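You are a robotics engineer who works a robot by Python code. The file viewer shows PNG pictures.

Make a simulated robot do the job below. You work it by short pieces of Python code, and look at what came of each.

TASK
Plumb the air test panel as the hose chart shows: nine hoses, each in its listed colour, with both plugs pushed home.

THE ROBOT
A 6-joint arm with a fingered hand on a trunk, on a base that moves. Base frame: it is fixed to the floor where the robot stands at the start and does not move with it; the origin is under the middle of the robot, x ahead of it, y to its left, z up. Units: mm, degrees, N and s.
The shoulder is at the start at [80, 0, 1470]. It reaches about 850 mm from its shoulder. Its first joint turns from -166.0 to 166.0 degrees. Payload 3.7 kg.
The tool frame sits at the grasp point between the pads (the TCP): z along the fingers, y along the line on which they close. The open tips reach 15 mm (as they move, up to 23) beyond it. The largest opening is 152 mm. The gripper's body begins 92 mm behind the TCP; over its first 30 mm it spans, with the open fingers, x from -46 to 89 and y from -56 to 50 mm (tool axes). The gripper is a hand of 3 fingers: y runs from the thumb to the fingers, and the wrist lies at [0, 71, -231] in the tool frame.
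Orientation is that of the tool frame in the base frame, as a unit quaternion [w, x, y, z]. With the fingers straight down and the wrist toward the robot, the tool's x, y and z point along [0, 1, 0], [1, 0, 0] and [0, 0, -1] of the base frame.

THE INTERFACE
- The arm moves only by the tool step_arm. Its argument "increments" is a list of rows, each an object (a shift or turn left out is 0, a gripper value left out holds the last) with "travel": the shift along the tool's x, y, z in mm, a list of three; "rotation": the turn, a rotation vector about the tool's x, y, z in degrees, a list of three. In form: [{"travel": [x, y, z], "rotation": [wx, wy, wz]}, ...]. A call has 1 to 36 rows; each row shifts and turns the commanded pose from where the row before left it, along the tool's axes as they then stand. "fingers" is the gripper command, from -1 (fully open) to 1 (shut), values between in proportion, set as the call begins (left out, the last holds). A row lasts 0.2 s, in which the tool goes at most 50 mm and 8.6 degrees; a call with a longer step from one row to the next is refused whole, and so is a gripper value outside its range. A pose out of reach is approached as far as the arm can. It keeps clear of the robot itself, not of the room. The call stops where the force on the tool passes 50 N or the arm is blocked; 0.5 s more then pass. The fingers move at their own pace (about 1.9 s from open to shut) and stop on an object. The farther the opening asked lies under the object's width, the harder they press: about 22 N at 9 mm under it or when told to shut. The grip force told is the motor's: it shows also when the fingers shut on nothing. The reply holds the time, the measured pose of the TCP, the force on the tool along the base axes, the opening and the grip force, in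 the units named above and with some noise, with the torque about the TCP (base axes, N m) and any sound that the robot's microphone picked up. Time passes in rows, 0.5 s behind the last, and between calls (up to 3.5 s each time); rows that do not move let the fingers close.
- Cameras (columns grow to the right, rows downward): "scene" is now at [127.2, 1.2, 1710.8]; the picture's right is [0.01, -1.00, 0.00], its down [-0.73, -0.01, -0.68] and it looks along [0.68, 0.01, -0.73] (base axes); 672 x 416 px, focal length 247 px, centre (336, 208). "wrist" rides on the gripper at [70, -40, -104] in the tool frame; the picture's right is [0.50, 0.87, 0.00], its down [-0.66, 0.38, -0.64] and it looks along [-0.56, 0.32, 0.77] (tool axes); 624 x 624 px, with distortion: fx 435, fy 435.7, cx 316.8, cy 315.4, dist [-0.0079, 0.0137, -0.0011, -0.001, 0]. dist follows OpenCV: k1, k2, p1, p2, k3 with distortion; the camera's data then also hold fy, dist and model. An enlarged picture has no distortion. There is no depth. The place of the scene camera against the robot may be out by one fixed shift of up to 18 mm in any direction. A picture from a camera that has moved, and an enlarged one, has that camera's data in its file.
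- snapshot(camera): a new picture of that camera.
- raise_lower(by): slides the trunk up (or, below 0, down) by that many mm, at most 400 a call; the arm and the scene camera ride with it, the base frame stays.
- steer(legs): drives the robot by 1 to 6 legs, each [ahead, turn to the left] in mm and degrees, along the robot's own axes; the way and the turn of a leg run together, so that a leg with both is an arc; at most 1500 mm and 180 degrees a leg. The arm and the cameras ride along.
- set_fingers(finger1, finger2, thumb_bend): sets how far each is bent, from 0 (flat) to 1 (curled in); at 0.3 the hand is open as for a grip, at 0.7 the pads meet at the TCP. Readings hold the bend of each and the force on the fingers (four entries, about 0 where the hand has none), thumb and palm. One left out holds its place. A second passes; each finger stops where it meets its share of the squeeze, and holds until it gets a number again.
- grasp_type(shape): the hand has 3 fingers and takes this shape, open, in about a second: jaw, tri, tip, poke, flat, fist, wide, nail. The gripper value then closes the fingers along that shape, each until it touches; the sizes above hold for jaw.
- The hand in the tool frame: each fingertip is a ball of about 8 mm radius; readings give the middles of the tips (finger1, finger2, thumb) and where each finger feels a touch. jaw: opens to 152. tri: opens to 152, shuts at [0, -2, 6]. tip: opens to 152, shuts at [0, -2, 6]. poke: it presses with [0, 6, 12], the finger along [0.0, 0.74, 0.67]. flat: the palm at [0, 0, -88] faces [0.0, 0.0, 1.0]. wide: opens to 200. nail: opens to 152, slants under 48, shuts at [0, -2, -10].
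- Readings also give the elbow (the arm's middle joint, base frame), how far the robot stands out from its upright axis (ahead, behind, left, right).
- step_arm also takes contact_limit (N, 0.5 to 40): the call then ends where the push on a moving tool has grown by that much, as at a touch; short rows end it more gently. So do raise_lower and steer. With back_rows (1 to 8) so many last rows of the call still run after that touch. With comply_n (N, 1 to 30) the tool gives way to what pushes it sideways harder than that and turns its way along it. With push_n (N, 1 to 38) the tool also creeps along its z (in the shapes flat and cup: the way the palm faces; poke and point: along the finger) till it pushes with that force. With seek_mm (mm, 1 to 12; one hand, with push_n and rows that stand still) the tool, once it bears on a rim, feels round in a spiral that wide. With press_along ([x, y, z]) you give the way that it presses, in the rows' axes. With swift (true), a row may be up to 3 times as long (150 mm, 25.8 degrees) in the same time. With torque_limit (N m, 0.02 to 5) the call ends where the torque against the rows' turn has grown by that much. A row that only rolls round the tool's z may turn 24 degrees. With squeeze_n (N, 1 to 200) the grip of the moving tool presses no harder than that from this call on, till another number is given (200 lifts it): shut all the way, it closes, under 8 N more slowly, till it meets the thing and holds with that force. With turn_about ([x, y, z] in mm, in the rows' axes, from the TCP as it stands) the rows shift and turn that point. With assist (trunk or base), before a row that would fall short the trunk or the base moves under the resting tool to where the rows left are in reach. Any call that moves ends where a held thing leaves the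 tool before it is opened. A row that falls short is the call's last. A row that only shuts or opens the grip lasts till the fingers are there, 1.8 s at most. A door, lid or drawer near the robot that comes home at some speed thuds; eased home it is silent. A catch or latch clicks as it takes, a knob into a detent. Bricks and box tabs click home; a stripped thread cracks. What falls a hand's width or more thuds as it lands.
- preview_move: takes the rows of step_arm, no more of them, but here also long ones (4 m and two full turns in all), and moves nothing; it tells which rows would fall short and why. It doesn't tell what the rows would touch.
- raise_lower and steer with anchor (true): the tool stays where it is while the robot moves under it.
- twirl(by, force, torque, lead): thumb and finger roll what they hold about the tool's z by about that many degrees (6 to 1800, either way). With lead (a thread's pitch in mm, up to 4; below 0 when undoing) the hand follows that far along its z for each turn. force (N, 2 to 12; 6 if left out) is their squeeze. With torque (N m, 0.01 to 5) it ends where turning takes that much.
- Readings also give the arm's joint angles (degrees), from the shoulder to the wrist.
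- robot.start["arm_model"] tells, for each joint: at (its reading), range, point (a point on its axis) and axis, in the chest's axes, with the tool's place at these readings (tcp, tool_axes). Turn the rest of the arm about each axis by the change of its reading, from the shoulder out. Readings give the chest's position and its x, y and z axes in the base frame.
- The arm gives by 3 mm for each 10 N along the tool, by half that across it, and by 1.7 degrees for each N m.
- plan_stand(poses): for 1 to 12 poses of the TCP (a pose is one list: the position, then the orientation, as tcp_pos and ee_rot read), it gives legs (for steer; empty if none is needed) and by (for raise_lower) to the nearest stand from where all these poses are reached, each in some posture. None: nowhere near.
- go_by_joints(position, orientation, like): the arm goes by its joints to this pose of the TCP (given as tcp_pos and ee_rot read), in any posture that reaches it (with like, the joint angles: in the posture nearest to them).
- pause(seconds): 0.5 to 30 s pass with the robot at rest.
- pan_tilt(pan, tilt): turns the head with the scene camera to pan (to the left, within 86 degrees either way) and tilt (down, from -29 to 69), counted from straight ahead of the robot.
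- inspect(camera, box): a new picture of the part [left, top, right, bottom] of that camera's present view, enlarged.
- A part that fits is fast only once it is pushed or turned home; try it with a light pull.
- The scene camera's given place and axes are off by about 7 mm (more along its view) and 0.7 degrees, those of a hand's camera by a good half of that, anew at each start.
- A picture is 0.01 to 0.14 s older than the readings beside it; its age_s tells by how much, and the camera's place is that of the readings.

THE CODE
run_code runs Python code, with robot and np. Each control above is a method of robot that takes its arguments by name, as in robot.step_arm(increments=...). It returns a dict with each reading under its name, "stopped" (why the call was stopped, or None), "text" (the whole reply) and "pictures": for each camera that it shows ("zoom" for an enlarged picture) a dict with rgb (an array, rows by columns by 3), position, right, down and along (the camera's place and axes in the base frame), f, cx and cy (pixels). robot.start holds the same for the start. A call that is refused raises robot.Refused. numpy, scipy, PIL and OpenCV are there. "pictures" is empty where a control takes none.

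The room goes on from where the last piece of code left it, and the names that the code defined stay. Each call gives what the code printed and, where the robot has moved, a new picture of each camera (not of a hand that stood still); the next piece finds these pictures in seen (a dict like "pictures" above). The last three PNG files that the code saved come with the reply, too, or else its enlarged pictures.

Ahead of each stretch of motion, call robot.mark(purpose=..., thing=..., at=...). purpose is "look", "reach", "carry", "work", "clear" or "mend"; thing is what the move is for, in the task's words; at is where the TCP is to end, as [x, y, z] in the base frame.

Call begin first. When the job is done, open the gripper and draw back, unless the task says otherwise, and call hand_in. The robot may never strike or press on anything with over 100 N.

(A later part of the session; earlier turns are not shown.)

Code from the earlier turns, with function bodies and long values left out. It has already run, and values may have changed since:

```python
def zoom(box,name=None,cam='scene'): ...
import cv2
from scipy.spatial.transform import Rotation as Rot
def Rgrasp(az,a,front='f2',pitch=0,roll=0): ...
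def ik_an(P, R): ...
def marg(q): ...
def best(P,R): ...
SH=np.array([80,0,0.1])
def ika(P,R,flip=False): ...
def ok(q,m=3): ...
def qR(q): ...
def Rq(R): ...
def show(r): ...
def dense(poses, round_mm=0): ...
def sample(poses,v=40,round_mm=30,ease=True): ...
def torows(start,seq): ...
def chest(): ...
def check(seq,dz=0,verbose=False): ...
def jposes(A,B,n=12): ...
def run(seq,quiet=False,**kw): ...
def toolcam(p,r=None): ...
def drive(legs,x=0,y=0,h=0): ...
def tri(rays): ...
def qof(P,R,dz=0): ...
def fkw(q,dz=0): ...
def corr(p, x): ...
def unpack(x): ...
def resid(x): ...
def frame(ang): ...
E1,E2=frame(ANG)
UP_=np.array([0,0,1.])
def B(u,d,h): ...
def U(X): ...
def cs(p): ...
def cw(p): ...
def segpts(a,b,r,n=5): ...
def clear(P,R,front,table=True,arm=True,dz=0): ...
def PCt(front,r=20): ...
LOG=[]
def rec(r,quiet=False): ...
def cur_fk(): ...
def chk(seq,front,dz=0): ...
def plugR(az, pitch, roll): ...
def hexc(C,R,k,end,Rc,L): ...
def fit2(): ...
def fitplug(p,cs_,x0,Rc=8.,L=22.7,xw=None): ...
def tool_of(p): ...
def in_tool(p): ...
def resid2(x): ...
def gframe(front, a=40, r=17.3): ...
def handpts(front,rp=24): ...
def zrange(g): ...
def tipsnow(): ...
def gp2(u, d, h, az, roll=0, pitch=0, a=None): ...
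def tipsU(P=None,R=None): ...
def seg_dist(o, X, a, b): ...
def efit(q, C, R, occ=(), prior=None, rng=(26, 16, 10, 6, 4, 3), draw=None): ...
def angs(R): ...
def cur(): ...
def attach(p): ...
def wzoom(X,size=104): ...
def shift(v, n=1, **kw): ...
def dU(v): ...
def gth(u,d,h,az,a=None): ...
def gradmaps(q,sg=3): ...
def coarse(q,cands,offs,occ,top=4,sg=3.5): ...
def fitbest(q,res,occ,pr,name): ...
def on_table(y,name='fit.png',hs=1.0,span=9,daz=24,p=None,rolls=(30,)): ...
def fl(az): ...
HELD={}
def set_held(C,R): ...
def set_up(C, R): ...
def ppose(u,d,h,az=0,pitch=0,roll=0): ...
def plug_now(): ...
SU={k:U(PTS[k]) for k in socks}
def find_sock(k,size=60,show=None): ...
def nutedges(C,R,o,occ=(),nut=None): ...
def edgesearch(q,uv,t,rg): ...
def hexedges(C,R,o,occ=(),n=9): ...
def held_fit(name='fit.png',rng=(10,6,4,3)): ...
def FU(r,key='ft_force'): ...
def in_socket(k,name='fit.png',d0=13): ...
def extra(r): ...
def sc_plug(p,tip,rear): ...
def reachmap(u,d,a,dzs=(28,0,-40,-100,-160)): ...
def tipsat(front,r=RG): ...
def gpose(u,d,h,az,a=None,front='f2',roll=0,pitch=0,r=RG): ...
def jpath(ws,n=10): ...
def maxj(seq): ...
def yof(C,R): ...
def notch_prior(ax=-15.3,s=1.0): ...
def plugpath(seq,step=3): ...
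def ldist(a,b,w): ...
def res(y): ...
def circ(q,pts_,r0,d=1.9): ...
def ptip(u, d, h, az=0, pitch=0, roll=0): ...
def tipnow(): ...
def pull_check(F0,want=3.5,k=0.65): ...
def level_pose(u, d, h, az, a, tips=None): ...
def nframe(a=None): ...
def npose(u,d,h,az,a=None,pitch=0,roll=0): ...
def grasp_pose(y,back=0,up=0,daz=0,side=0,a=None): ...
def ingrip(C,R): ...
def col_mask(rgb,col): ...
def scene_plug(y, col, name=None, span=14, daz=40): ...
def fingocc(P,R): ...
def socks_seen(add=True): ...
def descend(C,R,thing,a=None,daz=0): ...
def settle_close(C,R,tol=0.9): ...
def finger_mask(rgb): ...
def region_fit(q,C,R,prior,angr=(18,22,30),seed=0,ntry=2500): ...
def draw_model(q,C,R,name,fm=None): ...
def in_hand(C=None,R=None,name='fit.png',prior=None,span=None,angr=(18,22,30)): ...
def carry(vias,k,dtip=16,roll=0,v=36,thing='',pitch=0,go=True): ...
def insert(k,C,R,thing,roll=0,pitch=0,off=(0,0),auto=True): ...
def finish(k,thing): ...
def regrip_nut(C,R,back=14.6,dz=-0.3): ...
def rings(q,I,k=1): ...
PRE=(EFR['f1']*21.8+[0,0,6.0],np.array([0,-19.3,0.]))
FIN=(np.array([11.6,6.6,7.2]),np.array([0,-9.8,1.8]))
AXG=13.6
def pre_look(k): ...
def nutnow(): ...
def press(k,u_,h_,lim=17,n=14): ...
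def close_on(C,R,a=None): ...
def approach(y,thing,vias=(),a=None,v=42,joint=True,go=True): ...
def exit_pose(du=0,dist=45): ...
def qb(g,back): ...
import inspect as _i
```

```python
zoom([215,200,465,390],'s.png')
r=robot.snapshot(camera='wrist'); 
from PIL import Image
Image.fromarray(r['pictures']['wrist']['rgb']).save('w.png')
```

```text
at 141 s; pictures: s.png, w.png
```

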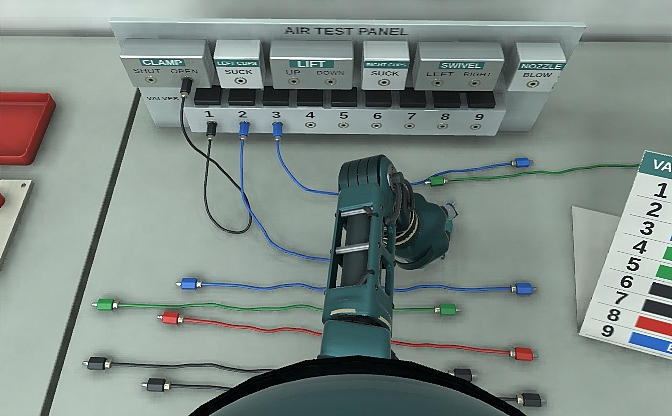

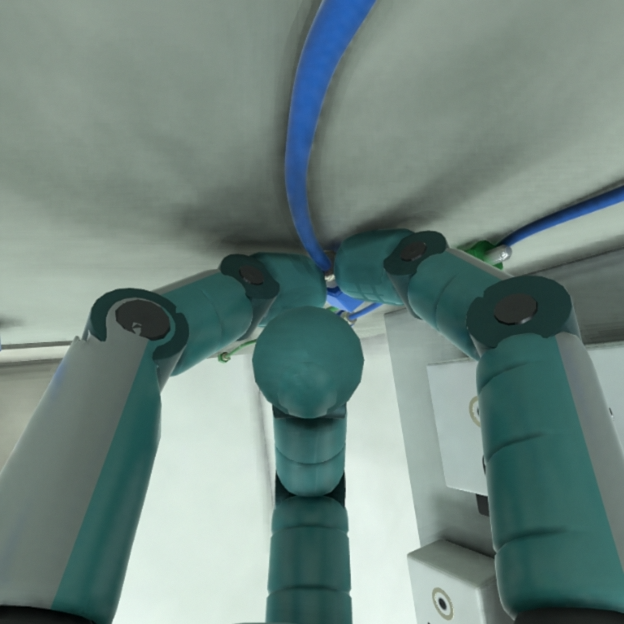

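```python
last=None
for l in LOG[-60:]:
    s=(str(l['bend']),str(np.round(l['finger forces'])))
    if s!=last:
        t=np.array(l['fingertips']); print(l['time_s'],l['bend'],l['finger forces'],t[0],t[2],'diff',t[0]-t[2])
    last=s
print(PRE,FIN)
ingrip(*plug_now())
```

```text
35.6 [0.6, 1.0, 0.71] [12.1, 0.1, 0.1, 0.1, 10.5, 0.0] [20.8 12.8 10.2] [-0.7 -2.2 -0.4] diff [21.5 15.  10.6]
37.9 [0.6, 1.0, 0.71] [15.7, 0.0, 0.0, 0.1, 10.6, 0.0] [20.8 12.8 10.2] [ 0.5 -1.7 -0.1] diff [20.3 14.5 10.3]
38.5 [0.6, 1.0, 0.71] [13.2, 0.1, 0.0, 0.0, 9.0, 0.0] [20.8 12.8 10.2] [ 0.5 -1.7 -0.1] diff [20.3 14.5 10.3]
39.8 [0.57, 1.0, 0.61] [3.3, 0.0, 0.0, 0.0, 0.0, 0.0] [27.  16.2  9.4] [ -0.2 -21.1   0.6] diff [27.2 37.3  8.8]
41.9 [0.58, 1.0, 0.61] [0.0, 0.0, 0.0, 0.0, 0.0, 0.0] [27.  15.7  6.8] [ -0.3 -20.4  -0.4] diff [27.3 36.1  7.2]
43.2 [0.69, 1.0, 0.63] [5.2, 0.0, 0.1, 0.0, 1.8, 0.0] [8.7 5.8 6.4] [ -0.1 -16.7  -0.8] diff [ 8.8 22.5  7.2]
44.1 [0.67, 1.0, 0.66] [12.5, 0.0, 0.1, 0.0, 19.3, 0.1] [11.4  7.7  7.2] [ -0.2 -10.2  -0.9] diff [11.6 17.9  8.1]
46.6 [0.66, 1.0, 0.66] [13.0, 0.1, 0.1, 0.0, 22.1, 0.0] [12.5  6.9  8.3] [ -0.1 -11.4   0.4] diff [12.6 18.3  7.9]
47.9 [0.66, 1.0, 0.67] [10.4, 0.0, 0.0, 0.0, 13.9, 0.0] [12.5  6.9  8.3] [ 0.2 -9.2 -0.3] diff [12.3 16.1  8.6]
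49.2 [0.71, 1.0, 0.63] [3.0, 0.0, 0.1, 0.0, 0.5, 0.0] [4.8 3.7 3.8] [  0.3 -16.    0.3] diff [ 4.5 19.7  3.5]
50.4 [0.62, 1.0, 0.6] [0.0, 0.0, 0.0, 0.1, 0.0, 0.0] [20.9 11.7  6.9] [  0.4 -22.    0.3] diff [20.5 33.7  6.6]
58.7 [0.72, 1.0, 0.62] [9.2, 0.0, 0.0, 0.1, 9.5, 0.1] [6.  2.8 1.5] [  0.4 -17.5   0.7] diff [ 5.6 20.3  0.8]
64.6 [0.73, 1.0, 0.63] [10.7, 0.0, 0.1, 0.0, 9.8, 0.0] [4.6 2.2 1.3] [  0.4 -17.5   0.7] diff [ 4.2 19.7  0.6]
66.2 [0.73, 1.0, 0.63] [10.2, 0.0, 0.0, 0.0, 9.9, 0.1] [4.6 2.2 1.3] [  0.4 -17.5   0.7] diff [ 4.2 19.7  0.6]
71.8 [0.72, 1.0, 0.63] [13.6, 0.7, 0.1, 0.0, 9.9, 0.0] [4.8 2.9 3.7] [  0.7 -15.9  -0.4] diff [ 4.1 18.8  4.1]
73.1 [0.73, 1.0, 0.63] [12.5, 0.0, 0.0, 0.0, 11.4, 0.0] [3.7 2.3 1.8] [  0.7 -15.9  -0.4] diff [ 3.  18.2  2.2]
74.0 [0.63, 1.0, 0.6] [0.0, 0.0, 0.0, 0.0, 0.0, 0.0] [19.1 11.2  5.3] [  0.1 -21.5  -1.4] diff [19.  32.7  6.7]
76.9 [0.63, 1.0, 0.61] [0.0, 0.0, 0.0, 0.1, 0.0, 0.0] [18.5 10.4  6.1] [  0.1 -18.3  -0.4] diff [18.4 28.7  6.5]
79.5 [0.63, 1.0, 0.62] [0.1, 0.0, 0.0, 0.0, 0.1, 0.0] [18.5 10.4  6.1] [  0.2 -17.9  -1.4] diff [18.3 28.3  7.5]
80.3 [0.63, 1.0, 0.61] [0.1, 0.0, 0.1, 0.0, 0.0, 0.1] [18.5 10.4  6.1] [ -0.2 -19.2  -0.8] diff [18.7 29.6  6.9]
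85.9 [0.69, 1.0, 0.64] [5.8, 0.0, 0.0, 0.0, 6.3, 0.0] [8.1 5.2 5.8] [ -0.4 -14.2   0.5] diff [ 8.5 19.4  5.3]
86.7 [0.68, 1.0, 0.66] [8.7, 0.0, 0.0, 0.0, 8.7, 0.1] [10.8  5.5  7.1] [  0.1 -11.5   0.1] diff [10.7 17.   7. ]
89.2 [0.67, 1.0, 0.66] [8.6, 0.0, 0.0, 0.0, 8.5, 0.1] [10.8  5.5  7.1] [  0.1 -11.5   0.1] diff [10.7 17.   7. ]
94.8 [0.71, 1.0, 0.64] [2.0, 0.1, 0.0, 0.0, 6.1, 0.0] [6.5 3.5 5. ] [ -0.1 -13.4  -1.3] diff [ 6.6 16.9  6.3]
95.9 [0.62, 1.0, 0.6] [0.0, 0.0, 0.0, 0.1, 0.0, 0.0] [21.  11.5  5.6] [ -0.2 -20.2  -1.6] diff [21.2 31.7  7.2]
98.6 [0.67, 1.0, 0.65] [6.5, 0.0, 0.0, 0.0, 6.1, 0.1] [11.9  7.2  5.5] [  0.  -11.1  -2.3] diff [11.9 18.3  7.8]
99.5 [0.67, 1.0, 0.65] [7.2, 0.0, 0.0, 0.0, 7.0, 0.1] [12.   6.8  7.7] [  0.  -11.1  -2.3] diff [12.  17.9 10. ]
100.4 [0.67, 1.0, 0.69] [12.5, 0.0, 0.1, 0.0, 20.4, 0.0] [12.   6.8  7.7] [-1.4 -8.7  3.2] diff [13.4 15.5  4.5]
102.9 [0.66, 1.0, 0.69] [12.3, 0.0, 0.1, 0.1, 17.0, 0.0] [12.8  7.3  6.8] [ 0.1 -7.2  1.9] diff [12.7 14.5  4.9]
103.9 [0.67, 1.0, 0.69] [10.3, 0.0, 0.1, 0.0, 19.6, 0.1] [12.   6.9  7.2] [ 0.1 -9.7  3.5] diff [11.9 16.6  3.7]
105.2 [0.67, 1.0, 0.69] [10.5, 0.0, 0.0, 0.0, 15.8, 0.0] [12.   6.9  7.2] [ 0.1 -9.7  3.5] diff [11.9 16.6  3.7]
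108.5 [0.66, 1.0, 0.69] [12.6, 0.0, 0.0, 0.0, 14.9, 0.0] [12.5  7.1  7.3] [-0.5 -8.4  2.2] diff [13.  15.5  5.1]
109.5 [0.66, 1.0, 0.69] [12.1, 0.1, 0.0, 0.0, 12.7, 0.1] [12.5  7.1  7.3] [-0.1 -7.4  1.7] diff [12.6 14.5  5.6]
110.7 [0.63, 1.0, 0.61] [0.0, 0.0, 0.0, 0.0, 0.1, 0.1] [19.2 10.6  5.9] [ -0.7 -20.8  -0.3] diff [19.9 31.4  6.2]
119.8 [0.64, 1.0, 0.61] [3.4, 0.1, 0.1, 0.0, 0.0, 0.1] [18.4 10.4  6.4] [  0.2 -19.2   0.2] diff [18.2 29.6  6.2]
120.9 [0.68, 1.0, 0.66] [5.8, 0.0, 0.0, 0.1, 5.7, 0.0] [12.3  7.5  6. ] [ -0.2 -10.7  -0.9] diff [12.5 18.2  6.9]
122.4 [0.67, 1.0, 0.69] [13.2, 0.1, 0.1, 0.0, 14.2, 0.0] [13.3  7.2  6.4] [ 0.  -8.4  2.6] diff [13.3 15.6  3.8]
126.2 [0.67, 1.0, 0.69] [11.7, 0.0, 0.0, 0.0, 13.5, 0.0] [13.3  7.2  6.4] [ 0.  -8.4  2.6] diff [13.3 15.6  3.8]
128.9 [0.67, 1.0, 0.69] [11.8, 0.0, 0.0, 0.0, 13.3, 0.0] [13.3  7.2  6.4] [ 0.  -8.4  2.6] diff [13.3 15.6  3.8]
132.4 [0.67, 1.0, 0.69] [13.7, 0.0, 0.0, 0.1, 12.4, 0.1] [12.5  7.4  4.9] [ 0.  -6.8  0.8] diff [12.5 14.2  4.1]
133.5 [0.67, 1.0, 0.69] [11.7, 0.0, 0.0, 0.0, 11.6, 0.0] [12.5  7.1  5.1] [ 0.  -6.8  0.8] diff [12.5 13.9  4.3]
134.7 [0.63, 1.0, 0.61] [0.0, 0.1, 0.1, 0.0, 0.0, 0.0] [19.3  9.9  7.2] [ -0.1 -19.6   0.5] diff [19.4 29.5  6.7]
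138.2 [0.63, 1.0, 0.61] [2.8, 0.0, 0.1, 0.0, 0.1, 0.0] [19.9 11.3  5.8] [  0.  -18.9  -1. ] diff [19.9 30.2  6.8]
139.5 [0.65, 1.0, 0.68] [6.1, 0.0, 0.0, 0.0, 5.3, 0.0] [14.8  8.8  6. ] [ 0.3 -7.  -1. ] diff [14.5 15.8  7. ]
140.3 [0.69, 1.0, 0.67] [8.3, 0.1, 0.0, 0.0, 8.8, 0.1] [11.5  6.2  4.3] [ 0.4 -9.5  0. ] diff [11.1 15.7  4.3]
141.2 [0.66, 1.0, 0.73] [10.9, 0.0, 0.1, 0.0, 11.1, 0.0] [14.7  9.1  6.4] [-0.1 -4.1  2.9] diff [14.8 13.2  3.5]
(array([18.88, 10.9 ,  6.  ]), array([  0. , -19.3,   0. ])) (array([11.6,  6.6,  7.2]), array([ 0. , -9.8,  1.8]))
in grip: centre [15.12  9.51  2.27] yaw 23.1 pitch 9.5 roll -30.2  tips along axis [-14.4, -17.2] radial [10.8, 9.4]
at 141 s; pictures: none, as the robot has not moved
```

```python
print(tipsU().round(1).tolist())
robot.mark(purpose='mend',thing='square the blue plug of hose 2 in the fingers',at=[float(x) for x in cur()[0]-UP_*1])
def fstat(r): 
    t=np.array(r['fingertips']); print(FU(r,'mean force'),r['finger forces'],r['bend'],t[0],t[2],'diff',t[0]-t[2],tipsU().round(1).tolist())
r=rec(robot.set_fingers(thumb_bend=0.672),quiet=True); fstat(r)
C,R=plug_now()
C,R,inl=in_hand(C,R@Rot.from_euler('ZYX',[-12,4,0],degrees=True).as_matrix()); P,Rt=cur(); print('pinch mid in plug frame',R.T@(P+Rt@np.mean(tipsnow(),axis=0)-C))
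```

```text
[[538.6, 122.1, 7.0], [550.0, 138.2, 11.1]]
[ 0.16 -0.26  0.77] [0.0, 0.1, 0.0, 0.0, 0.0, 0.1] [0.65, 1.0, 0.68] [14.7  9.1  6.4] [-0.3 -5.8 -0.5] diff [15.  14.9  6.9] [[538.6, 122.2, 7.0], [548.4, 141.3, 12.9]]
  region [(np.float64(7.474), [10.0, 8.0, -1.0]), (np.float64(7.474), [10.0, 9.0, -1.0]), (np.float64(7.474), [10.0, 9.0, -1.0]), (np.float64(7.475), [10.0, 8.0, -2.0])]
  region pose [556.49 124.06   8.54] [-52.14  -0.59 -30.05] tip [572.68 111.48   8.33]
  edge pose   [556.79 123.94   8.62] [-51.62  -0.55 -30.55] tip [572.86 111.21   8.42] inl 0.96
in grip: centre [14.16  5.29  0.61] yaw 15.9 pitch -0.3 roll -30.4  tips along axis [-13.2, -17.4] radial [12.8, 9.3]
pinch mid in plug frame [-15.29   1.23   2.12]
at 143 s; pictures: scene, wrist, fit.png
```

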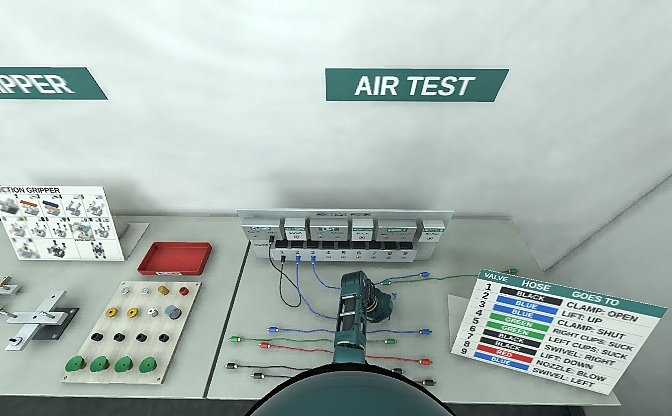

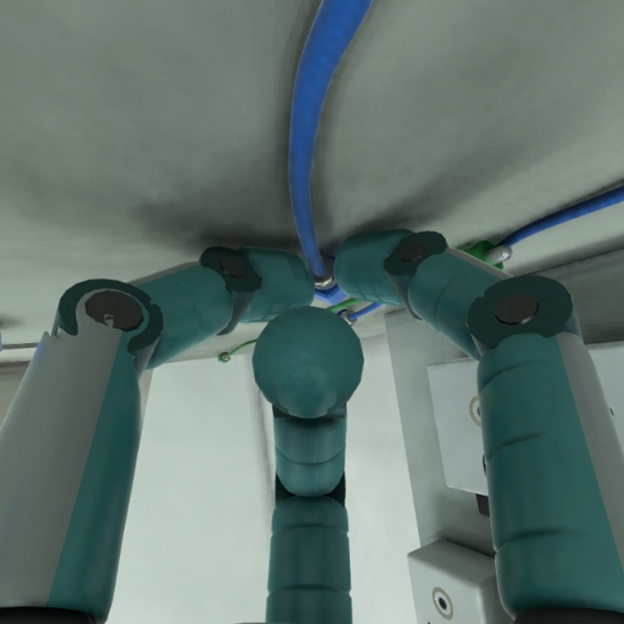

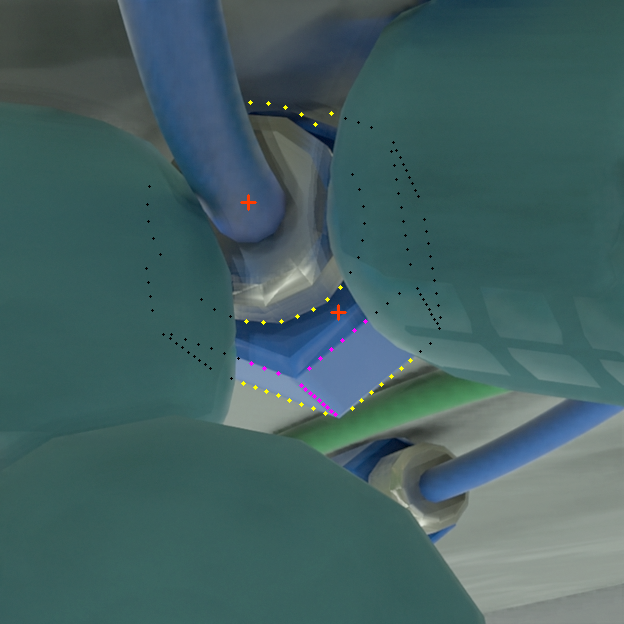

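```python
c,G=nframe()
for nm,tt in(('PRE',PRE),('FIN',FIN),('now',tipsnow())):
    print(nm,[(G.T@(np.array(t)-c)).round(1).tolist() for t in tt])
for l in LOG:
    if l['time_s']>84:
        pass
seen_=set()
for l in LOG:
    t=np.array(l['fingertips']); key=(tuple(t[0]),tuple(t[2]))
    if key in seen_ or l['time_s']<76: continue
    seen_.add(key); print(l['time_s'],l['bend'],[l['finger forces'][i] for i in(0,4)],(G.T@(t[0]-c)).round(1),(G.T@(t[2]-c)).round(1))
print(G)
```

```text
PRE [[-4.7, 17.4, -2.0], [-3.8, -18.7, -2.0]]
FIN [[-0.0, 10.3, -1.1], [0.0, -10.3, 1.1]]
now [[-2.0, 13.9, -1.0], [-0.2, -7.5, 4.8]]
76.9 [0.63, 1.0, 0.61] [0.0, 0.0] [-4.5 16.8 -2.1] [ -3.8 -17.9  -1.3]
79.5 [0.63, 1.0, 0.62] [0.1, 0.1] [-4.5 16.8 -2.1] [ -4.5 -17.7  -0.4]
80.3 [0.63, 1.0, 0.61] [0.1, 0.0] [-4.5 16.8 -2.1] [ -4.1 -18.8  -1.3]
85.9 [0.69, 1.0, 0.64] [5.8, 6.3] [1.1 7.1 1. ] [ -1.8 -14.5   0.2]
86.7 [0.68, 1.0, 0.66] [8.7, 8.7] [ 0.2  9.  -1.1] [ -1.7 -12.    1.5]
91.8 [0.67, 1.0, 0.66] [8.7, 8.2] [ 0.7 11.2 -1.2] [ -2.  -10.7   2.7]
94.8 [0.71, 1.0, 0.64] [2.0, 6.1] [1.2 4.7 1.6] [ -3.  -14.    1.7]
95.9 [0.62, 1.0, 0.6] [0.0, 0.0] [-6.3 18.9 -2.5] [ -4.9 -19.8  -1.2]
97.4 [0.62, 1.0, 0.6] [0.0, 0.1] [-4.9 19.1 -2.2] [ -4.9 -19.8  -1.2]
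98.6 [0.67, 1.0, 0.65] [6.5, 6.1] [-1.2 10.7  0.2] [ -3.1 -12.2   3.5]
99.5 [0.67, 1.0, 0.65] [7.2, 7.0] [ 0.1 10.8 -1.6] [ -3.1 -12.2   3.5]
100.4 [0.67, 1.0, 0.69] [12.5, 20.4] [ 0.1 10.8 -1.6] [ 2.2 -9.9  1.3]
102.9 [0.66, 1.0, 0.69] [12.3, 17.0] [-0.9 11.5 -1.1] [ 0.7 -8.1  2.2]
103.9 [0.67, 1.0, 0.69] [10.3, 19.6] [-0.2 10.8 -1.2] [ 1.1 -9.9 -0.1]
108.5 [0.66, 1.0, 0.69] [12.6, 14.9] [-0.4 11.2 -1.4] [ 1.  -9.3  1.7]
109.5 [0.66, 1.0, 0.69] [12.1, 12.7] [-0.4 11.2 -1.4] [ 0.7 -8.4  2.4]
110.7 [0.63, 1.0, 0.61] [0.0, 0.1] [-5.1 17.3 -2.2] [ -3.9 -20.4  -2.1]
113.3 [0.63, 1.0, 0.61] [0.0, 0.1] [-5.1 17.3 -2.2] [ -3.7 -18.5  -2.2]
119.8 [0.64, 1.0, 0.61] [3.4, 0.0] [-4.2 16.8 -2.3] [ -3.7 -18.5  -2.2]
120.9 [0.68, 1.0, 0.66] [5.8, 5.7] [-1.  11.2 -0.2] [ -1.9 -11.7   2.8]
122.4 [0.67, 1.0, 0.69] [13.2, 14.2] [-1.6 11.6 -1.1] [ 0.9 -9.   1.2]
132.4 [0.67, 1.0, 0.69] [13.7, 12.4] [-1.9 11.   0.4] [ 0.1 -8.   3.2]
133.5 [0.67, 1.0, 0.69] [11.7, 11.6] [-1.9 10.8  0.2] [ 0.1 -8.   3.2]
134.7 [0.63, 1.0, 0.61] [0.0, 0.0] [-4.4 17.  -3.5] [ -3.4 -18.9  -2.4]
137.7 [0.63, 1.0, 0.61] [0.1, 0.0] [-4.4 17.  -3.5] [ -4.3 -18.5  -1.1]
138.2 [0.63, 1.0, 0.61] [2.8, 0.1] [-5.4 18.2 -2.2] [ -4.3 -18.5  -1.1]
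139.5 [0.65, 1.0, 0.68] [6.1, 5.3] [-2.4 13.6 -0.9] [-1.3 -8.3  4.3]
140.3 [0.69, 1.0, 0.67] [8.3, 8.8] [-2.   9.4  0.8] [ -1.4 -10.2   2.4]
141.2 [0.66, 1.0, 0.73] [10.9, 11.1] [-2.  13.9 -1. ] [ 2.3 -5.4  3. ]
142.5 [0.65, 1.0, 0.68] [0.0, 0.0] [-2.  13.9 -1. ] [-0.2 -7.5  4.8]
[[-0.69  0.51 -0.51]
 [ 0.27  0.84  0.46]
 [ 0.67  0.18 -0.72]]
at 143 s; pictures: none, as the robot has not moved
```

```python
Cc,Rc=C,R
r=rec(robot.set_fingers(thumb_bend=0.635),quiet=True); fstat(r)
C,R,p=on_table([*U(Cc)[:2],angs(Rc)[0]],span=3,daz=9,rolls=(20,30,40)); ingrip(C,R)
def square_pose(C,R,dyaw=0,roll=2.5,h=8.2,ax=AXG):
    # notch pose for the present (half open) tips: centred on the nut, lower tip on the bench
    f=R[:,0].copy(); f[2]=0; f/=np.linalg.norm(f); w=U(C-f*ax); g=npose(w[0],w[1],9,angs(R)[0]+dyaw,roll=roll)
    t=tipsU(*g); return (g[0]+UP_*(h-t[:,2].min()),g[1])
for ro in(-4,0,4):
    g=square_pose(C,R,dyaw=-4,roll=ro); print(ro,[ (R.T@(g[0]+g[1]@t-C)).round(1).tolist() for t in tipsnow()],tipsU(*g)[:,2],[U(g[0]+g[1]@t)[2].round(1) for t in FIN],clear(*g,'f2'))
```

```text
[ 0.15 -0.05  0.13] [0.0, 0.1, 0.0, 0.0, 0.0, 0.1] [0.65, 1.0, 0.64] [14.7  9.1  6.4] [  1.  -13.6   0.7] diff [13.7 22.7  5.7] [[538.6, 122.1, 7.1], [548.6, 147.3, 7.8]]
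plug [563.49 119.81   7.45] [-51.34   0.37  30.36] inliers 0.91 score 0.68
in grip: centre [21.88  6.45 -0.64] yaw 16.1 pitch 0.5 roll 30.5  tips along axis [-20.9, -28.8] radial [13.7, 12.2]
-4 [[-14.6, 12.4, -6.3], [-17.0, -9.5, 9.5]] [ 8.2 10.7] [np.float64(8.3), np.float64(12.0)] ((np.float64(113.79699473845322), 14), np.float64(-0.5784846249151769))
0 [[-14.6, 12.5, -6.3], [-17.0, -10.5, 7.9]] [8.2  8.81] [np.float64(8.1), np.float64(10.3)] ((np.float64(113.8956428545522), 14), np.float64(-1.1480138699818099))
4 [[-14.6, 13.2, -5.2], [-17.0, -10.8, 7.3]] [9.49 8.2 ] [np.float64(9.1), np.float64(9.9)] ((np.float64(113.71403018896368), 14), np.float64(-2.170191147674359))
at 144 s; pictures: scene, wrist, fit.png
```

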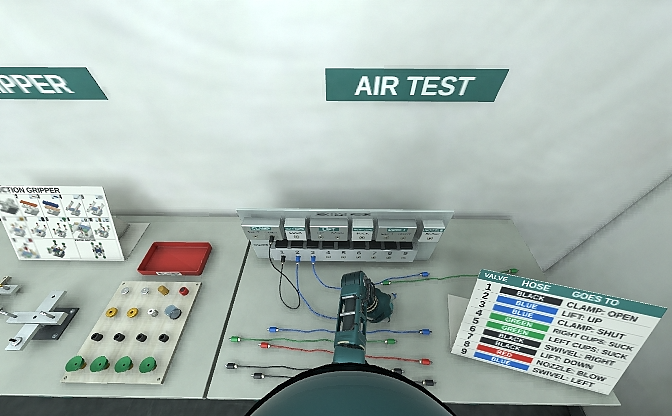

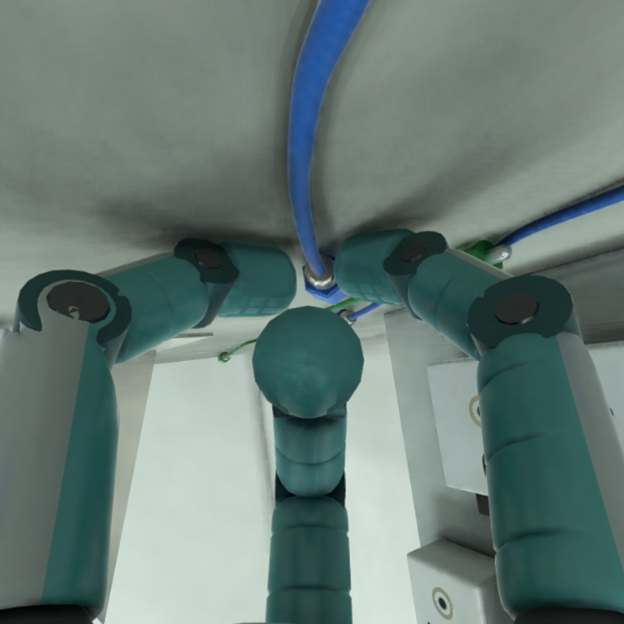

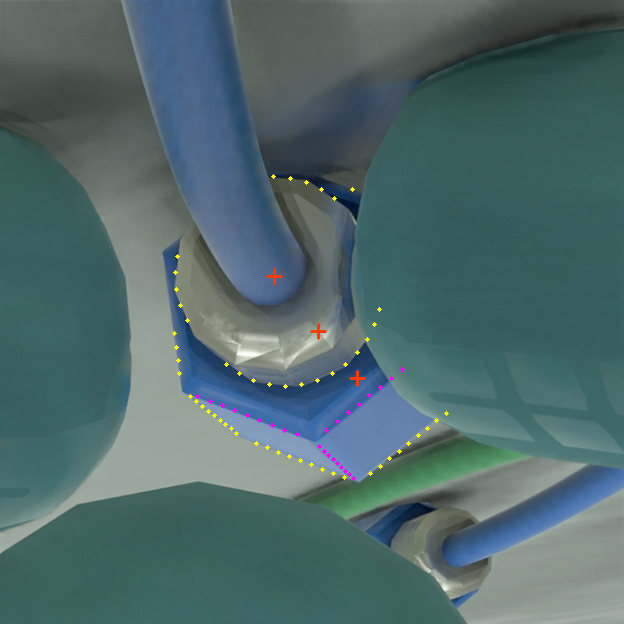

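```python
q=cw(p); occ=fingocc(*cur()); v=C-q['position']; print('range',np.linalg.norm(v),'elev',np.degrees(np.arcsin(v[2]/np.linalg.norm(v)))); v/=np.linalg.norm(v)
for s in(-8,-4,0,4):
    C2,R2,inl=efit(q,C+v*s,R,occ,lambda C,R:[(U(C)[2]-8)/4,angs(R)[1]/2.5],rng=(7,5,3)); print(s,U(C2),angs(R2),inl)
g=square_pose(C,R,dyaw=-3,roll=1.5,h=7.9,ax=15.0)
print([(R.T@(g[0]+g[1]@t-C)).round(1).tolist() for t in tipsnow()],tipsU(*g))
seq=sample([cur(),g],v=14); chk(seq,'f2')
robot.mark(purpose='mend',thing='grip the blue plug of hose 2 squarely at its nut',at=[float(x) for x in g[0]])
r=run(seq,quiet=True); print(FU(r),r['finger forces'],tipsU().round(1).tolist())
C,R,p=on_table([*U(C)[:2],angs(R)[0]],span=3,daz=9,rolls=(20,30,40)); ingrip(C,R)
```

```text
range 155.93915707300826 elev -10.661244752480352
-8 [561.16 121.22   7.85] [-51.69   0.13  30.2 ] 0.8653846153846154
-4 [563.55 119.77   7.44] [-51.33   0.38  30.37] 0.9454545454545454
0 [563.63 119.73   7.42] [-51.33   0.36  30.38] 0.8909090909090909
4 [563.49 119.81   7.45] [-51.33   0.37  30.5 ] 0.9454545454545454
[[-16.3, 12.4, -6.5], [-18.1, -11.0, 7.1]] [[542.05 119.07   8.  ]
 [557.49 141.36   7.9 ]]
rows 7 margin 23.3 qmin [  7.   5.  71. -31. -92.  -5.] qmax [ 12.   9.  77. -30. -84.   9.] maxstep 2.9
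clear panel 113.4 (pt 21) table -2.2
[-0.33  0.79  0.1 ] [0.0, 0.0, 0.1, 0.0, 0.0, 0.0] [[542.3, 117.6, 8.7], [557.7, 140.0, 8.5]]
plug [563.87 119.66   7.45] [-51.53   0.31  30.44] inliers 0.96 score 0.72
in grip: centre [14.34 -0.34 -1.83] yaw 2.9 pitch 0.1 roll 28.9  tips along axis [-15.6, -17.4] radial [15.1, 12.1]
at 146 s; pictures: scene, wrist, fit.png
```

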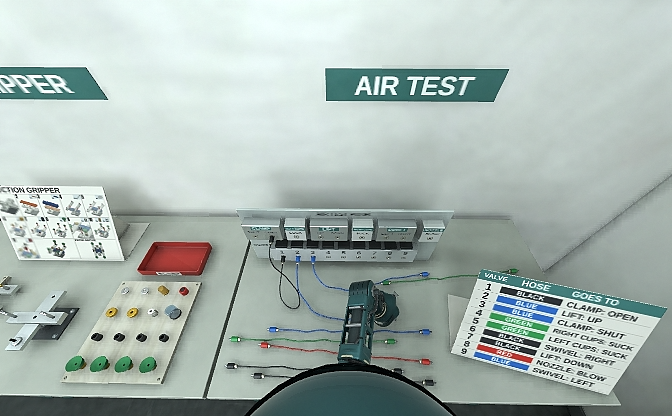

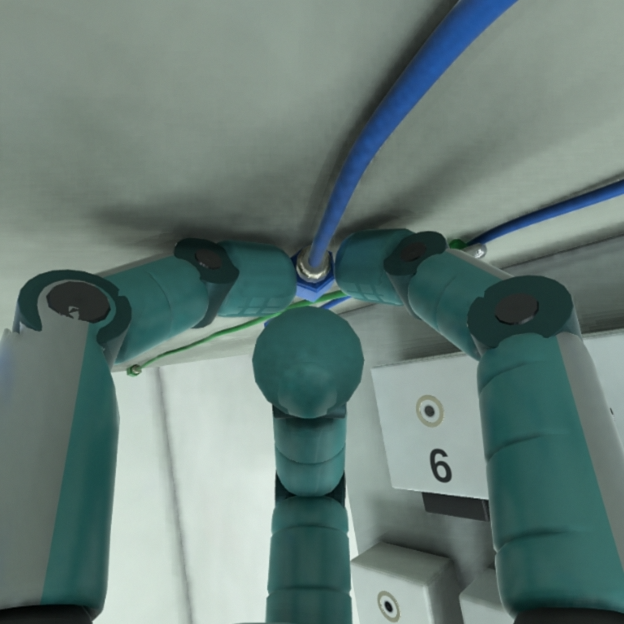

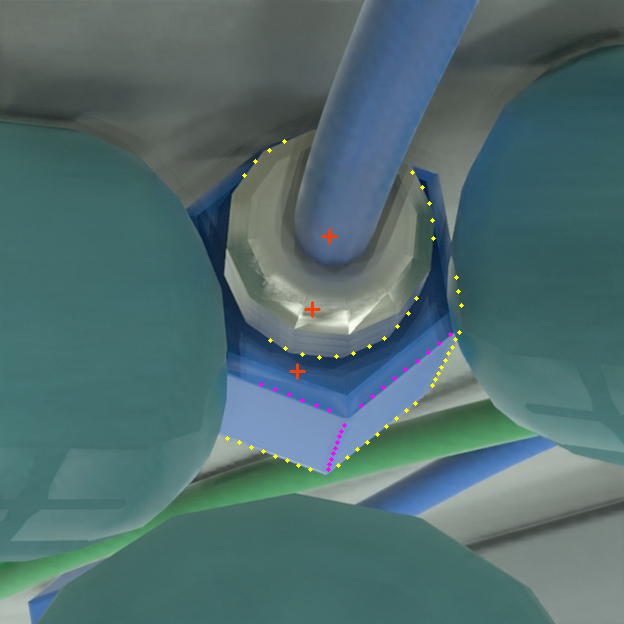

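```python
P,Rt=cur(); f=R[:,0]
r=run([(P-UP_*1.4+f*0.4-np.cross(UP_,f)*0.6,Rt)],quiet=True); print(FU(r),r['finger forces'],tipsU().round(1).tolist())
r=rec(robot.set_fingers(finger1=0.76,thumb_bend=0.67),quiet=True); fstat(r)
def free_fit(C,R,name='fit.png'):
    # depth from the edges alone, several starts
    p=wzoom(C-R[:,0]*3); q=cw(p); occ=fingocc(*cur()); v=C-q['position']; v/=np.linalg.norm(v); out=[]
    for s in(-4,0,4,8):
        C2,R2,inl=efit(q,C+v*s,R,occ,notch_prior(-15.5,6),rng=(7,5,3)); out.append((inl,s,C2,R2)); P,Rt=cur()
        print(s,U(C2),angs(R2),'inl %.2f'%inl,'pinch',R2.T@(P+Rt@np.mean(tipsnow(),axis=0)-C2))
    return out
C1,R1,inl=in_hand(C,R@Rot.from_euler('ZYX',[3,-3,0],degrees=True).as_matrix()); o=free_fit(C1,R1)
```

```text
[-0.87 -0.22 -0.6 ] [0.2, 0.1, 0.0, 0.0, 0.2, 0.0] [[543.7, 116.8, 7.3], [559.1, 139.1, 7.2]]
[-0.14 -0.05  0.1 ] [10.8, 0.0, 0.0, 0.0, 11.4, 0.0] [0.67, 1.0, 0.68] [11.9  6.4  6.1] [-0.1 -8.6  0.7] diff [12.  15.   5.4] [[546.8, 119.5, 7.0], [558.8, 135.2, 9.6]]
  region [(np.float64(5.591), [9.0, 4.0, 13.0]), (np.float64(5.592), [10.0, 4.0, 12.0]), (np.float64(5.606), [9.0, 4.0, 10.0]), (np.float64(5.608), [10.0, 5.0, 8.0])]
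  region pose [563.28 116.23   9.85] [-40.61   5.8   41.92] tip [576.56 100.74  11.92]
  edge pose   [563.29 116.17   9.85] [-39.73   5.39  42.49] tip [576.34 100.48  11.77] inl 0.88
in grip: centre [14.4   3.33  2.39] yaw 15.0 pitch 4.9 roll 41.1  tips along axis [-13.3, -17.5] radial [10.7, 8.8]
-4 [563.22 116.34   9.88] [-40.04   5.41  43.15] inl 0.88 pinch [-15.25   0.59  -0.71]
0 [563.2  116.35   9.89] [-39.94   5.44  42.93] inl 0.84 pinch [-15.23   0.6   -0.72]
4 [562.67 116.58   9.88] [-39.03   5.08  43.31] inl 0.81 pinch [-14.7    0.49  -0.8 ]
8 [562.1  117.42   9.62] [-39.91   3.29  35.74] inl 0.59 pinch [-13.67   0.34  -0.86]
at 148 s; pictures: scene, wrist, fit.png
```

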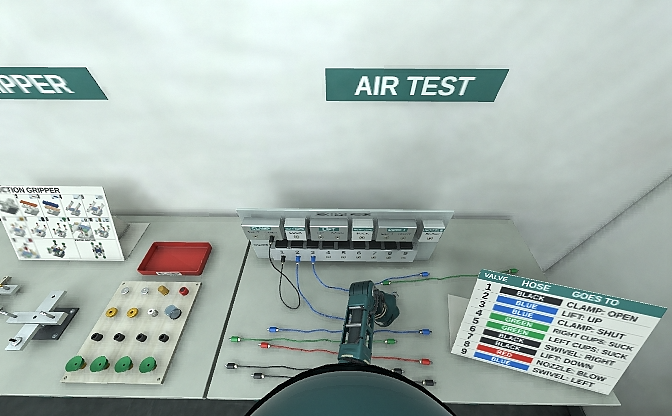

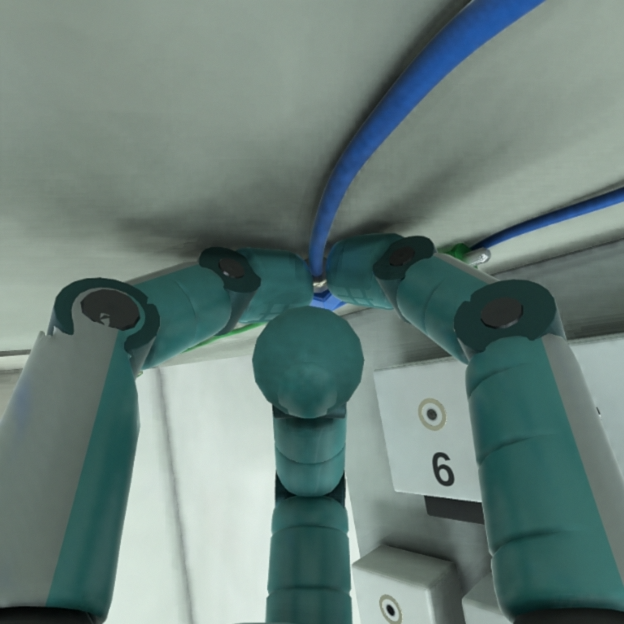

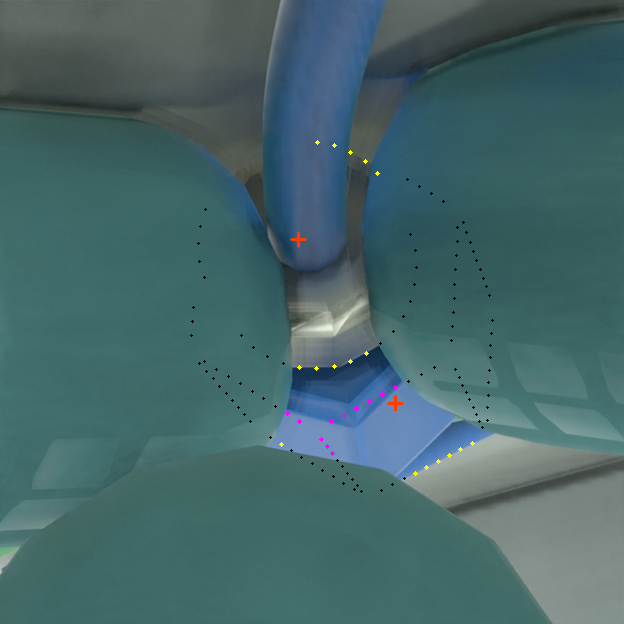

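```python
set_held(C1,R1@Rot.from_euler('Z',-3,degrees=True).as_matrix()); set_up(C1,R1)
c0_,A0_=chest(); print('shoulder',U(c0_+A0_@SH))
def qat(P,R,du=0,back=0,dz=0):
    c,A=chest(); c=c+dU((du,back,dz)); return ika(A.T@(P-c),A.T@R)
ks=['SHUT','LCUP','UP','DOWN','RCUP','SWL','SWR','BLOW']
for du in(0,-60,-120):
  for back in(0,40,60,80,100):
    row=[]
    for k in ks:
        S=SU[k]; qs=[qat(*ptip(S[0],d,S[2]),du,back) for d in(16,-8)]
        row.append(None if any(q is None for q in qs) else int(round(min(q[4] for q in qs))))
    print(du,back,row)
for ro in(-20,-10,0,10,20,30):
    print('roll',ro,[int(round(qat(*ptip(SU[k][0],16,SU[k][2],roll=ro),0,60)[4])) for k in ks],[round(clear(*ptip(SU[k][0],-8.3,SU[k][2],roll=ro),'f2',arm=False)[0][0],1) for k in ('SHUT','UP')])
```

```text
shoulder [375.2  511.48 624.1 ]
0 0 [-117, -118, -115, -111, -106, -101, -97, -90]
0 40 [-111, -113, -111, -108, -104, -98, -94, -87]
0 60 [-108, -111, -109, -107, -102, -97, -93, -84]
0 80 [-104, -109, -107, -105, -100, -95, -91, -82]
0 100 [-100, -106, -104, -102, -98, -93, -88, -79]
-60 0 [-119, -116, -111, -108, -102, -97, -92, -84]
-60 40 [-114, -112, -108, -105, -100, -94, -89, -80]
-60 60 [-111, -110, -106, -103, -98, -92, -87, -77]
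-60 80 [-108, -107, -104, -101, -96, -90, -85, -74]
-60 100 [-104, -105, -102, -99, -94, -88, -82, -69]
-120 0 [-118, -112, -107, -104, -98, -92, -87, -76]
-120 40 [-114, -109, -105, -101, -95, -89, -83, -70]
-120 60 [-111, -107, -103, -100, -94, -87, -81, None]
-120 80 [-109, -105, -101, -98, -92, -85, -78, None]
-120 100 [-106, -103, -99, -96, -90, -82, -74, None]
Traceback (most recent call last):
  File "code126", line 15, in <module>
    print('roll',ro,[int(round(qat(*ptip(SU[k][0],16,SU[k][2],roll=ro),0,60)[4])) for k in ks],[round(clear(*ptip(SU[k][0],-8.3,SU[k][2],roll=ro),'f2',arm=False)[0][0],1) for k in ('SHUT','UP')])
                               ~~~~~~~~~~~~~~~~~~~~~~~~~~~~~~~~~~~~~~~~~~~~~^^^
TypeError: 'NoneType' object is not subscriptable
at 148 s; pictures: none, as the robot has not moved
```

```python
C,R=plug_now(); c=U(C); a=angs(R)
mid=ppose(455,135,135,-14)
seq=sample([cur(),ppose(c[0]-8,c[1]+8,55,a[0]+3,a[1]),mid],v=36,round_mm=25)
if chk(seq,'f2'):
    robot.mark(purpose='carry',thing='blue hose 2 to LIFT UP',at=[float(x) for x in ptip(SU['UP'][0],16,SU['UP'][2])[0]])
    r=run(seq)
    print(qat(*cur(),0,70))
    r=rec(robot.steer(legs=[[-70,0]],anchor=True)); print(U(cur()[0]),U(mid[0]))
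    C,R,inl=in_hand()
    zoom([215,200,465,390],'s.png')
```

```text
rows 7 margin 11.6 qmin [   3.   -5.   81.  -31. -103.  -37.] qmax [ 12.   4. 117. -29. -86.  -7.] maxstep 8.9
clear panel 112.6 (pt 13) table 10.0
t 149.5 stop None tcp [891.4, -113.3, 995.1] F [-0.2, 0.5, -0.2] M [-0.01, 0.02, -0.01] bend [0.67, 1.0, 0.68] ff [10.5, 0.0, 0.1, 0.1, 10.8, 0.0]
   tips [[11.9, 6.4, 6.1], [19.4, -10.9, -46.9], [-0.1, -8.6, 0.7]] q [2.8, -5.5, 0.0, 118.0, -28.9, -103.7, -37.6] chest [479.1, 61.0, 1476.0] base [484.5, 63.3, -12.2]
   ! touch: [[9.4, 3.1, 6.1], -, [3.5, -6.5, 6.1]]
[   2.34    5.96  105.05  -28.78 -102.65  -36.52]
t 151.4 stop None tcp [892.5, -114.9, 994.0] F [0.6, 0.4, 0.2] M [-0.02, 0.03, -0.01] bend [0.67, 1.0, 0.68] ff [10.5, 0.1, 0.0, 0.0, 10.9, 0.0]
   tips [[11.9, 6.4, 6.1], [19.4, -10.9, -46.9], [-0.1, -8.6, 0.7]] q [2.3, 5.9, 0.0, 104.7, -28.8, -102.4, -36.3] chest [412.3, 76.2, 1476.4] base [408.7, 78.1, -12.2]
   ! touch: [[8.7, 4.1, 6.3], -, [3.2, -5.7, 7.8]]
[455.27 149.11 141.47] [454.48 148.94 140.22]
  region [(np.float64(6.496), [-1.0, -6.0, 41.0]), (np.float64(6.497), [-0.0, -5.0, -18.0]), (np.float64(6.499), [0.0, -4.0, 42.0]), (np.float64(6.501), [1.0, -2.0, 42.0])]
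  region pose [457.2  135.71 136.69] [-18.27   3.63  84.04] tip [463.61 116.28 137.99]
  edge pose   [457.21 135.66 136.76] [-18.     3.73  85.65] tip [463.53 116.2  138.09] inl 0.87
in grip: centre [14.59  1.82  2.95] yaw 8.8 pitch 6.9 roll 84.1  tips along axis [-14.5, -16.4] radial [10.7, 9.1]
at 151 s; pictures: scene, wrist, fit.png, s.png
```

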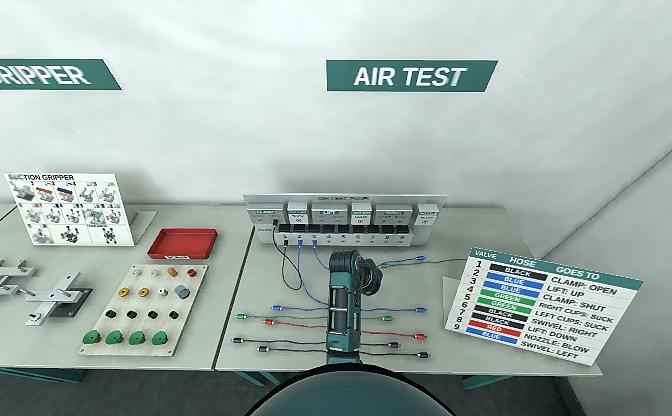

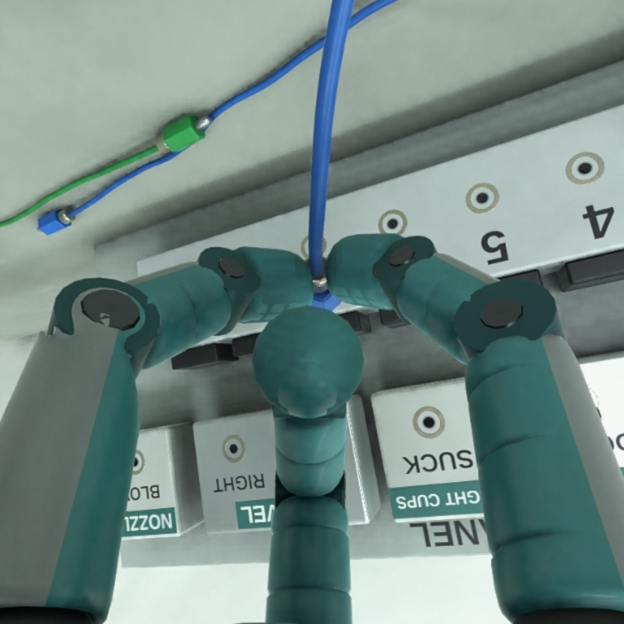

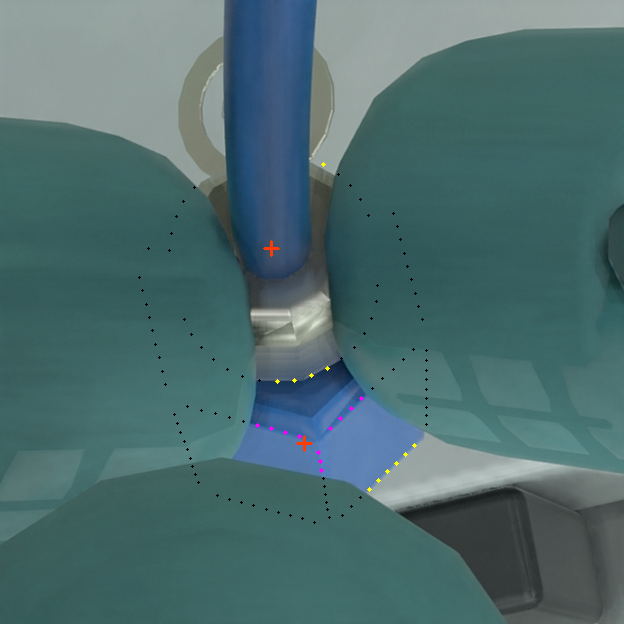

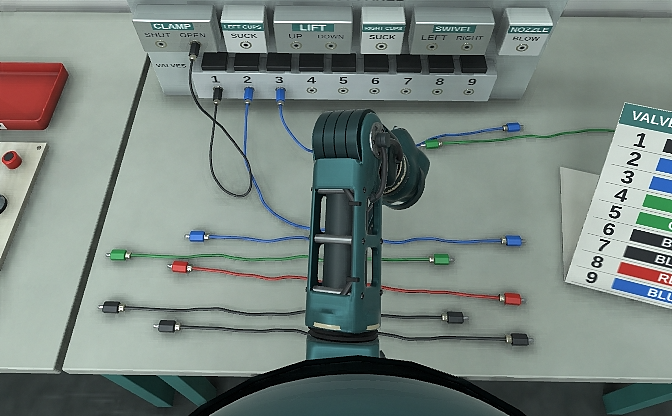

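```python
set_held(C,R); HELD['up']=HELD['up']
o=socks_seen(add=False)
w=attach(robot.snapshot(camera='wrist')['pictures']['wrist']); I=cv2.resize(np.ascontiguousarray(w['rgb']),None,fx=2,fy=2,interpolation=cv2.INTER_CUBIC)
Image.fromarray(rings(cw(w),I,2)[200:1100]).save('a.png')
```

```text
V4 [334.72   1.9   75.63] [-0.53  0.   -1.07] 3914 0.99
V5 [389.67   1.9   75.63] [-0.63  0.   -1.07] 3184 0.99
V6 [444.64   1.9   75.58] [-0.71  0.   -1.12] 2648 0.99
RCUP [447.63   1.9  200.5 ] [-1.1   0.   -1.45] 3423 0.99
SWR [582.54   1.9  200.47] [-1.17  0.   -1.48] 2119 0.98
at 151 s; pictures: a.png
```

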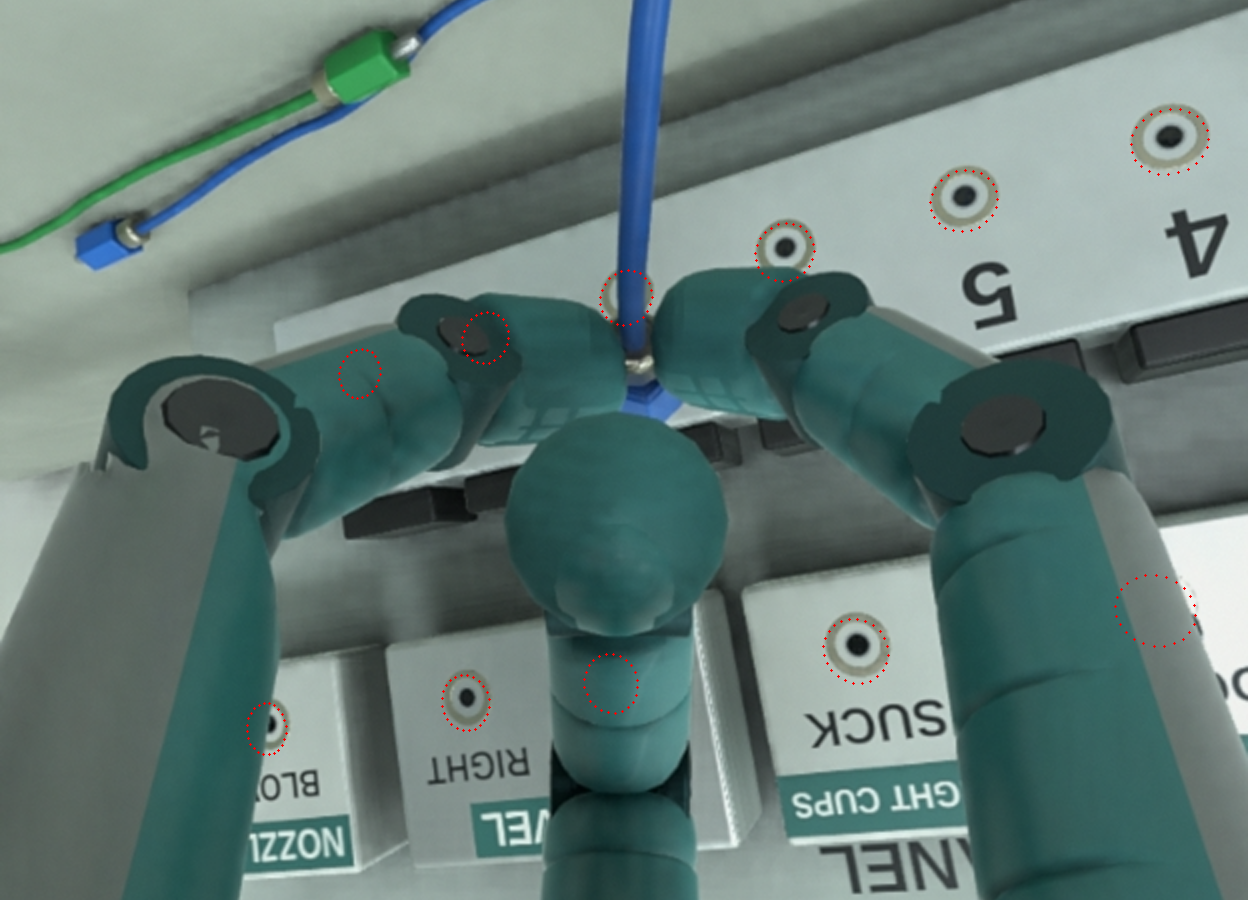

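```python
k='UP'; S=SU[k]
r=carry([ptip(345,85,195,-4),ptip(S[0],42,S[2])],k,thing='blue hose 2 to LIFT UP')
C,R=pre_look(k); o=socks_seen(add=False)
```

```text
rows 8 margin 0.4 qmin [ -12.    7.   90.  -30. -115.  -45.] qmax [   1.   27.  107.  -29. -104.  -37.] maxstep 6.3
clear panel 35.6 (pt 8) table 130.3
[[446, 133, 143, -17, 3], [364, 111, 184, -7, 1], [313, 47, 201, 0, 0]]
t 153.6 stop None tcp [1022.9, -0.5, 1060.8] F [0.3, 0.4, 0.2] M [-0.01, 0.0, 0.01] bend [0.67, 1.0, 0.68] ff [10.5, 0.1, 0.0, 0.0, 11.0, 0.0]
   tips [[11.9, 6.4, 6.1], [19.4, -10.9, -46.9], [-0.1, -8.6, 0.7]] q [-11.9, 27.0, 0.0, 89.7, -28.7, -109.2, -44.1] chest [413.1, 75.7, 1476.0] base [408.9, 78.1, -12.2]
   ! touch: [[8.2, 3.1, 5.6], -, [3.8, -5.5, 7.2]]
  region [(np.float64(5.721), [0.0, 0.0, -1.0]), (np.float64(5.721), [0.0, 1.0, 0.0]), (np.float64(5.723), [-2.0, 5.0, 2.0]), (np.float64(5.724), [-2.0, 4.0, -1.0])]
  region pose [312.97  34.07 202.29] [ 0.52  0.32 84.49] tip [312.79  13.57 202.41]
  edge pose   [312.91  33.74 202.24] [ 0.52  0.94 84.52] tip [312.72  13.25 202.57] inl 0.83
in grip: centre [14.56  2.97  2.36] yaw 9.2 pitch 7.8 roll 83.1  tips along axis [-14.5, -16.5] radial [9.6, 10.3]
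nut [313.05  49.24 201.98] pinch [313.29  49.26 202.7 ] socket [313.3   1.9 201.5]
V4 [334.22   1.9   77.02] [-1.03  0.    0.32] 4065 0.98
V5 [388.88   1.9   76.98] [-1.42  0.    0.28] 4095 0.96
V6 [443.54   1.9   76.9 ] [-1.81  0.    0.2 ] 4087 0.99
at 154 s; pictures: scene, wrist, fit.png, a.png
```

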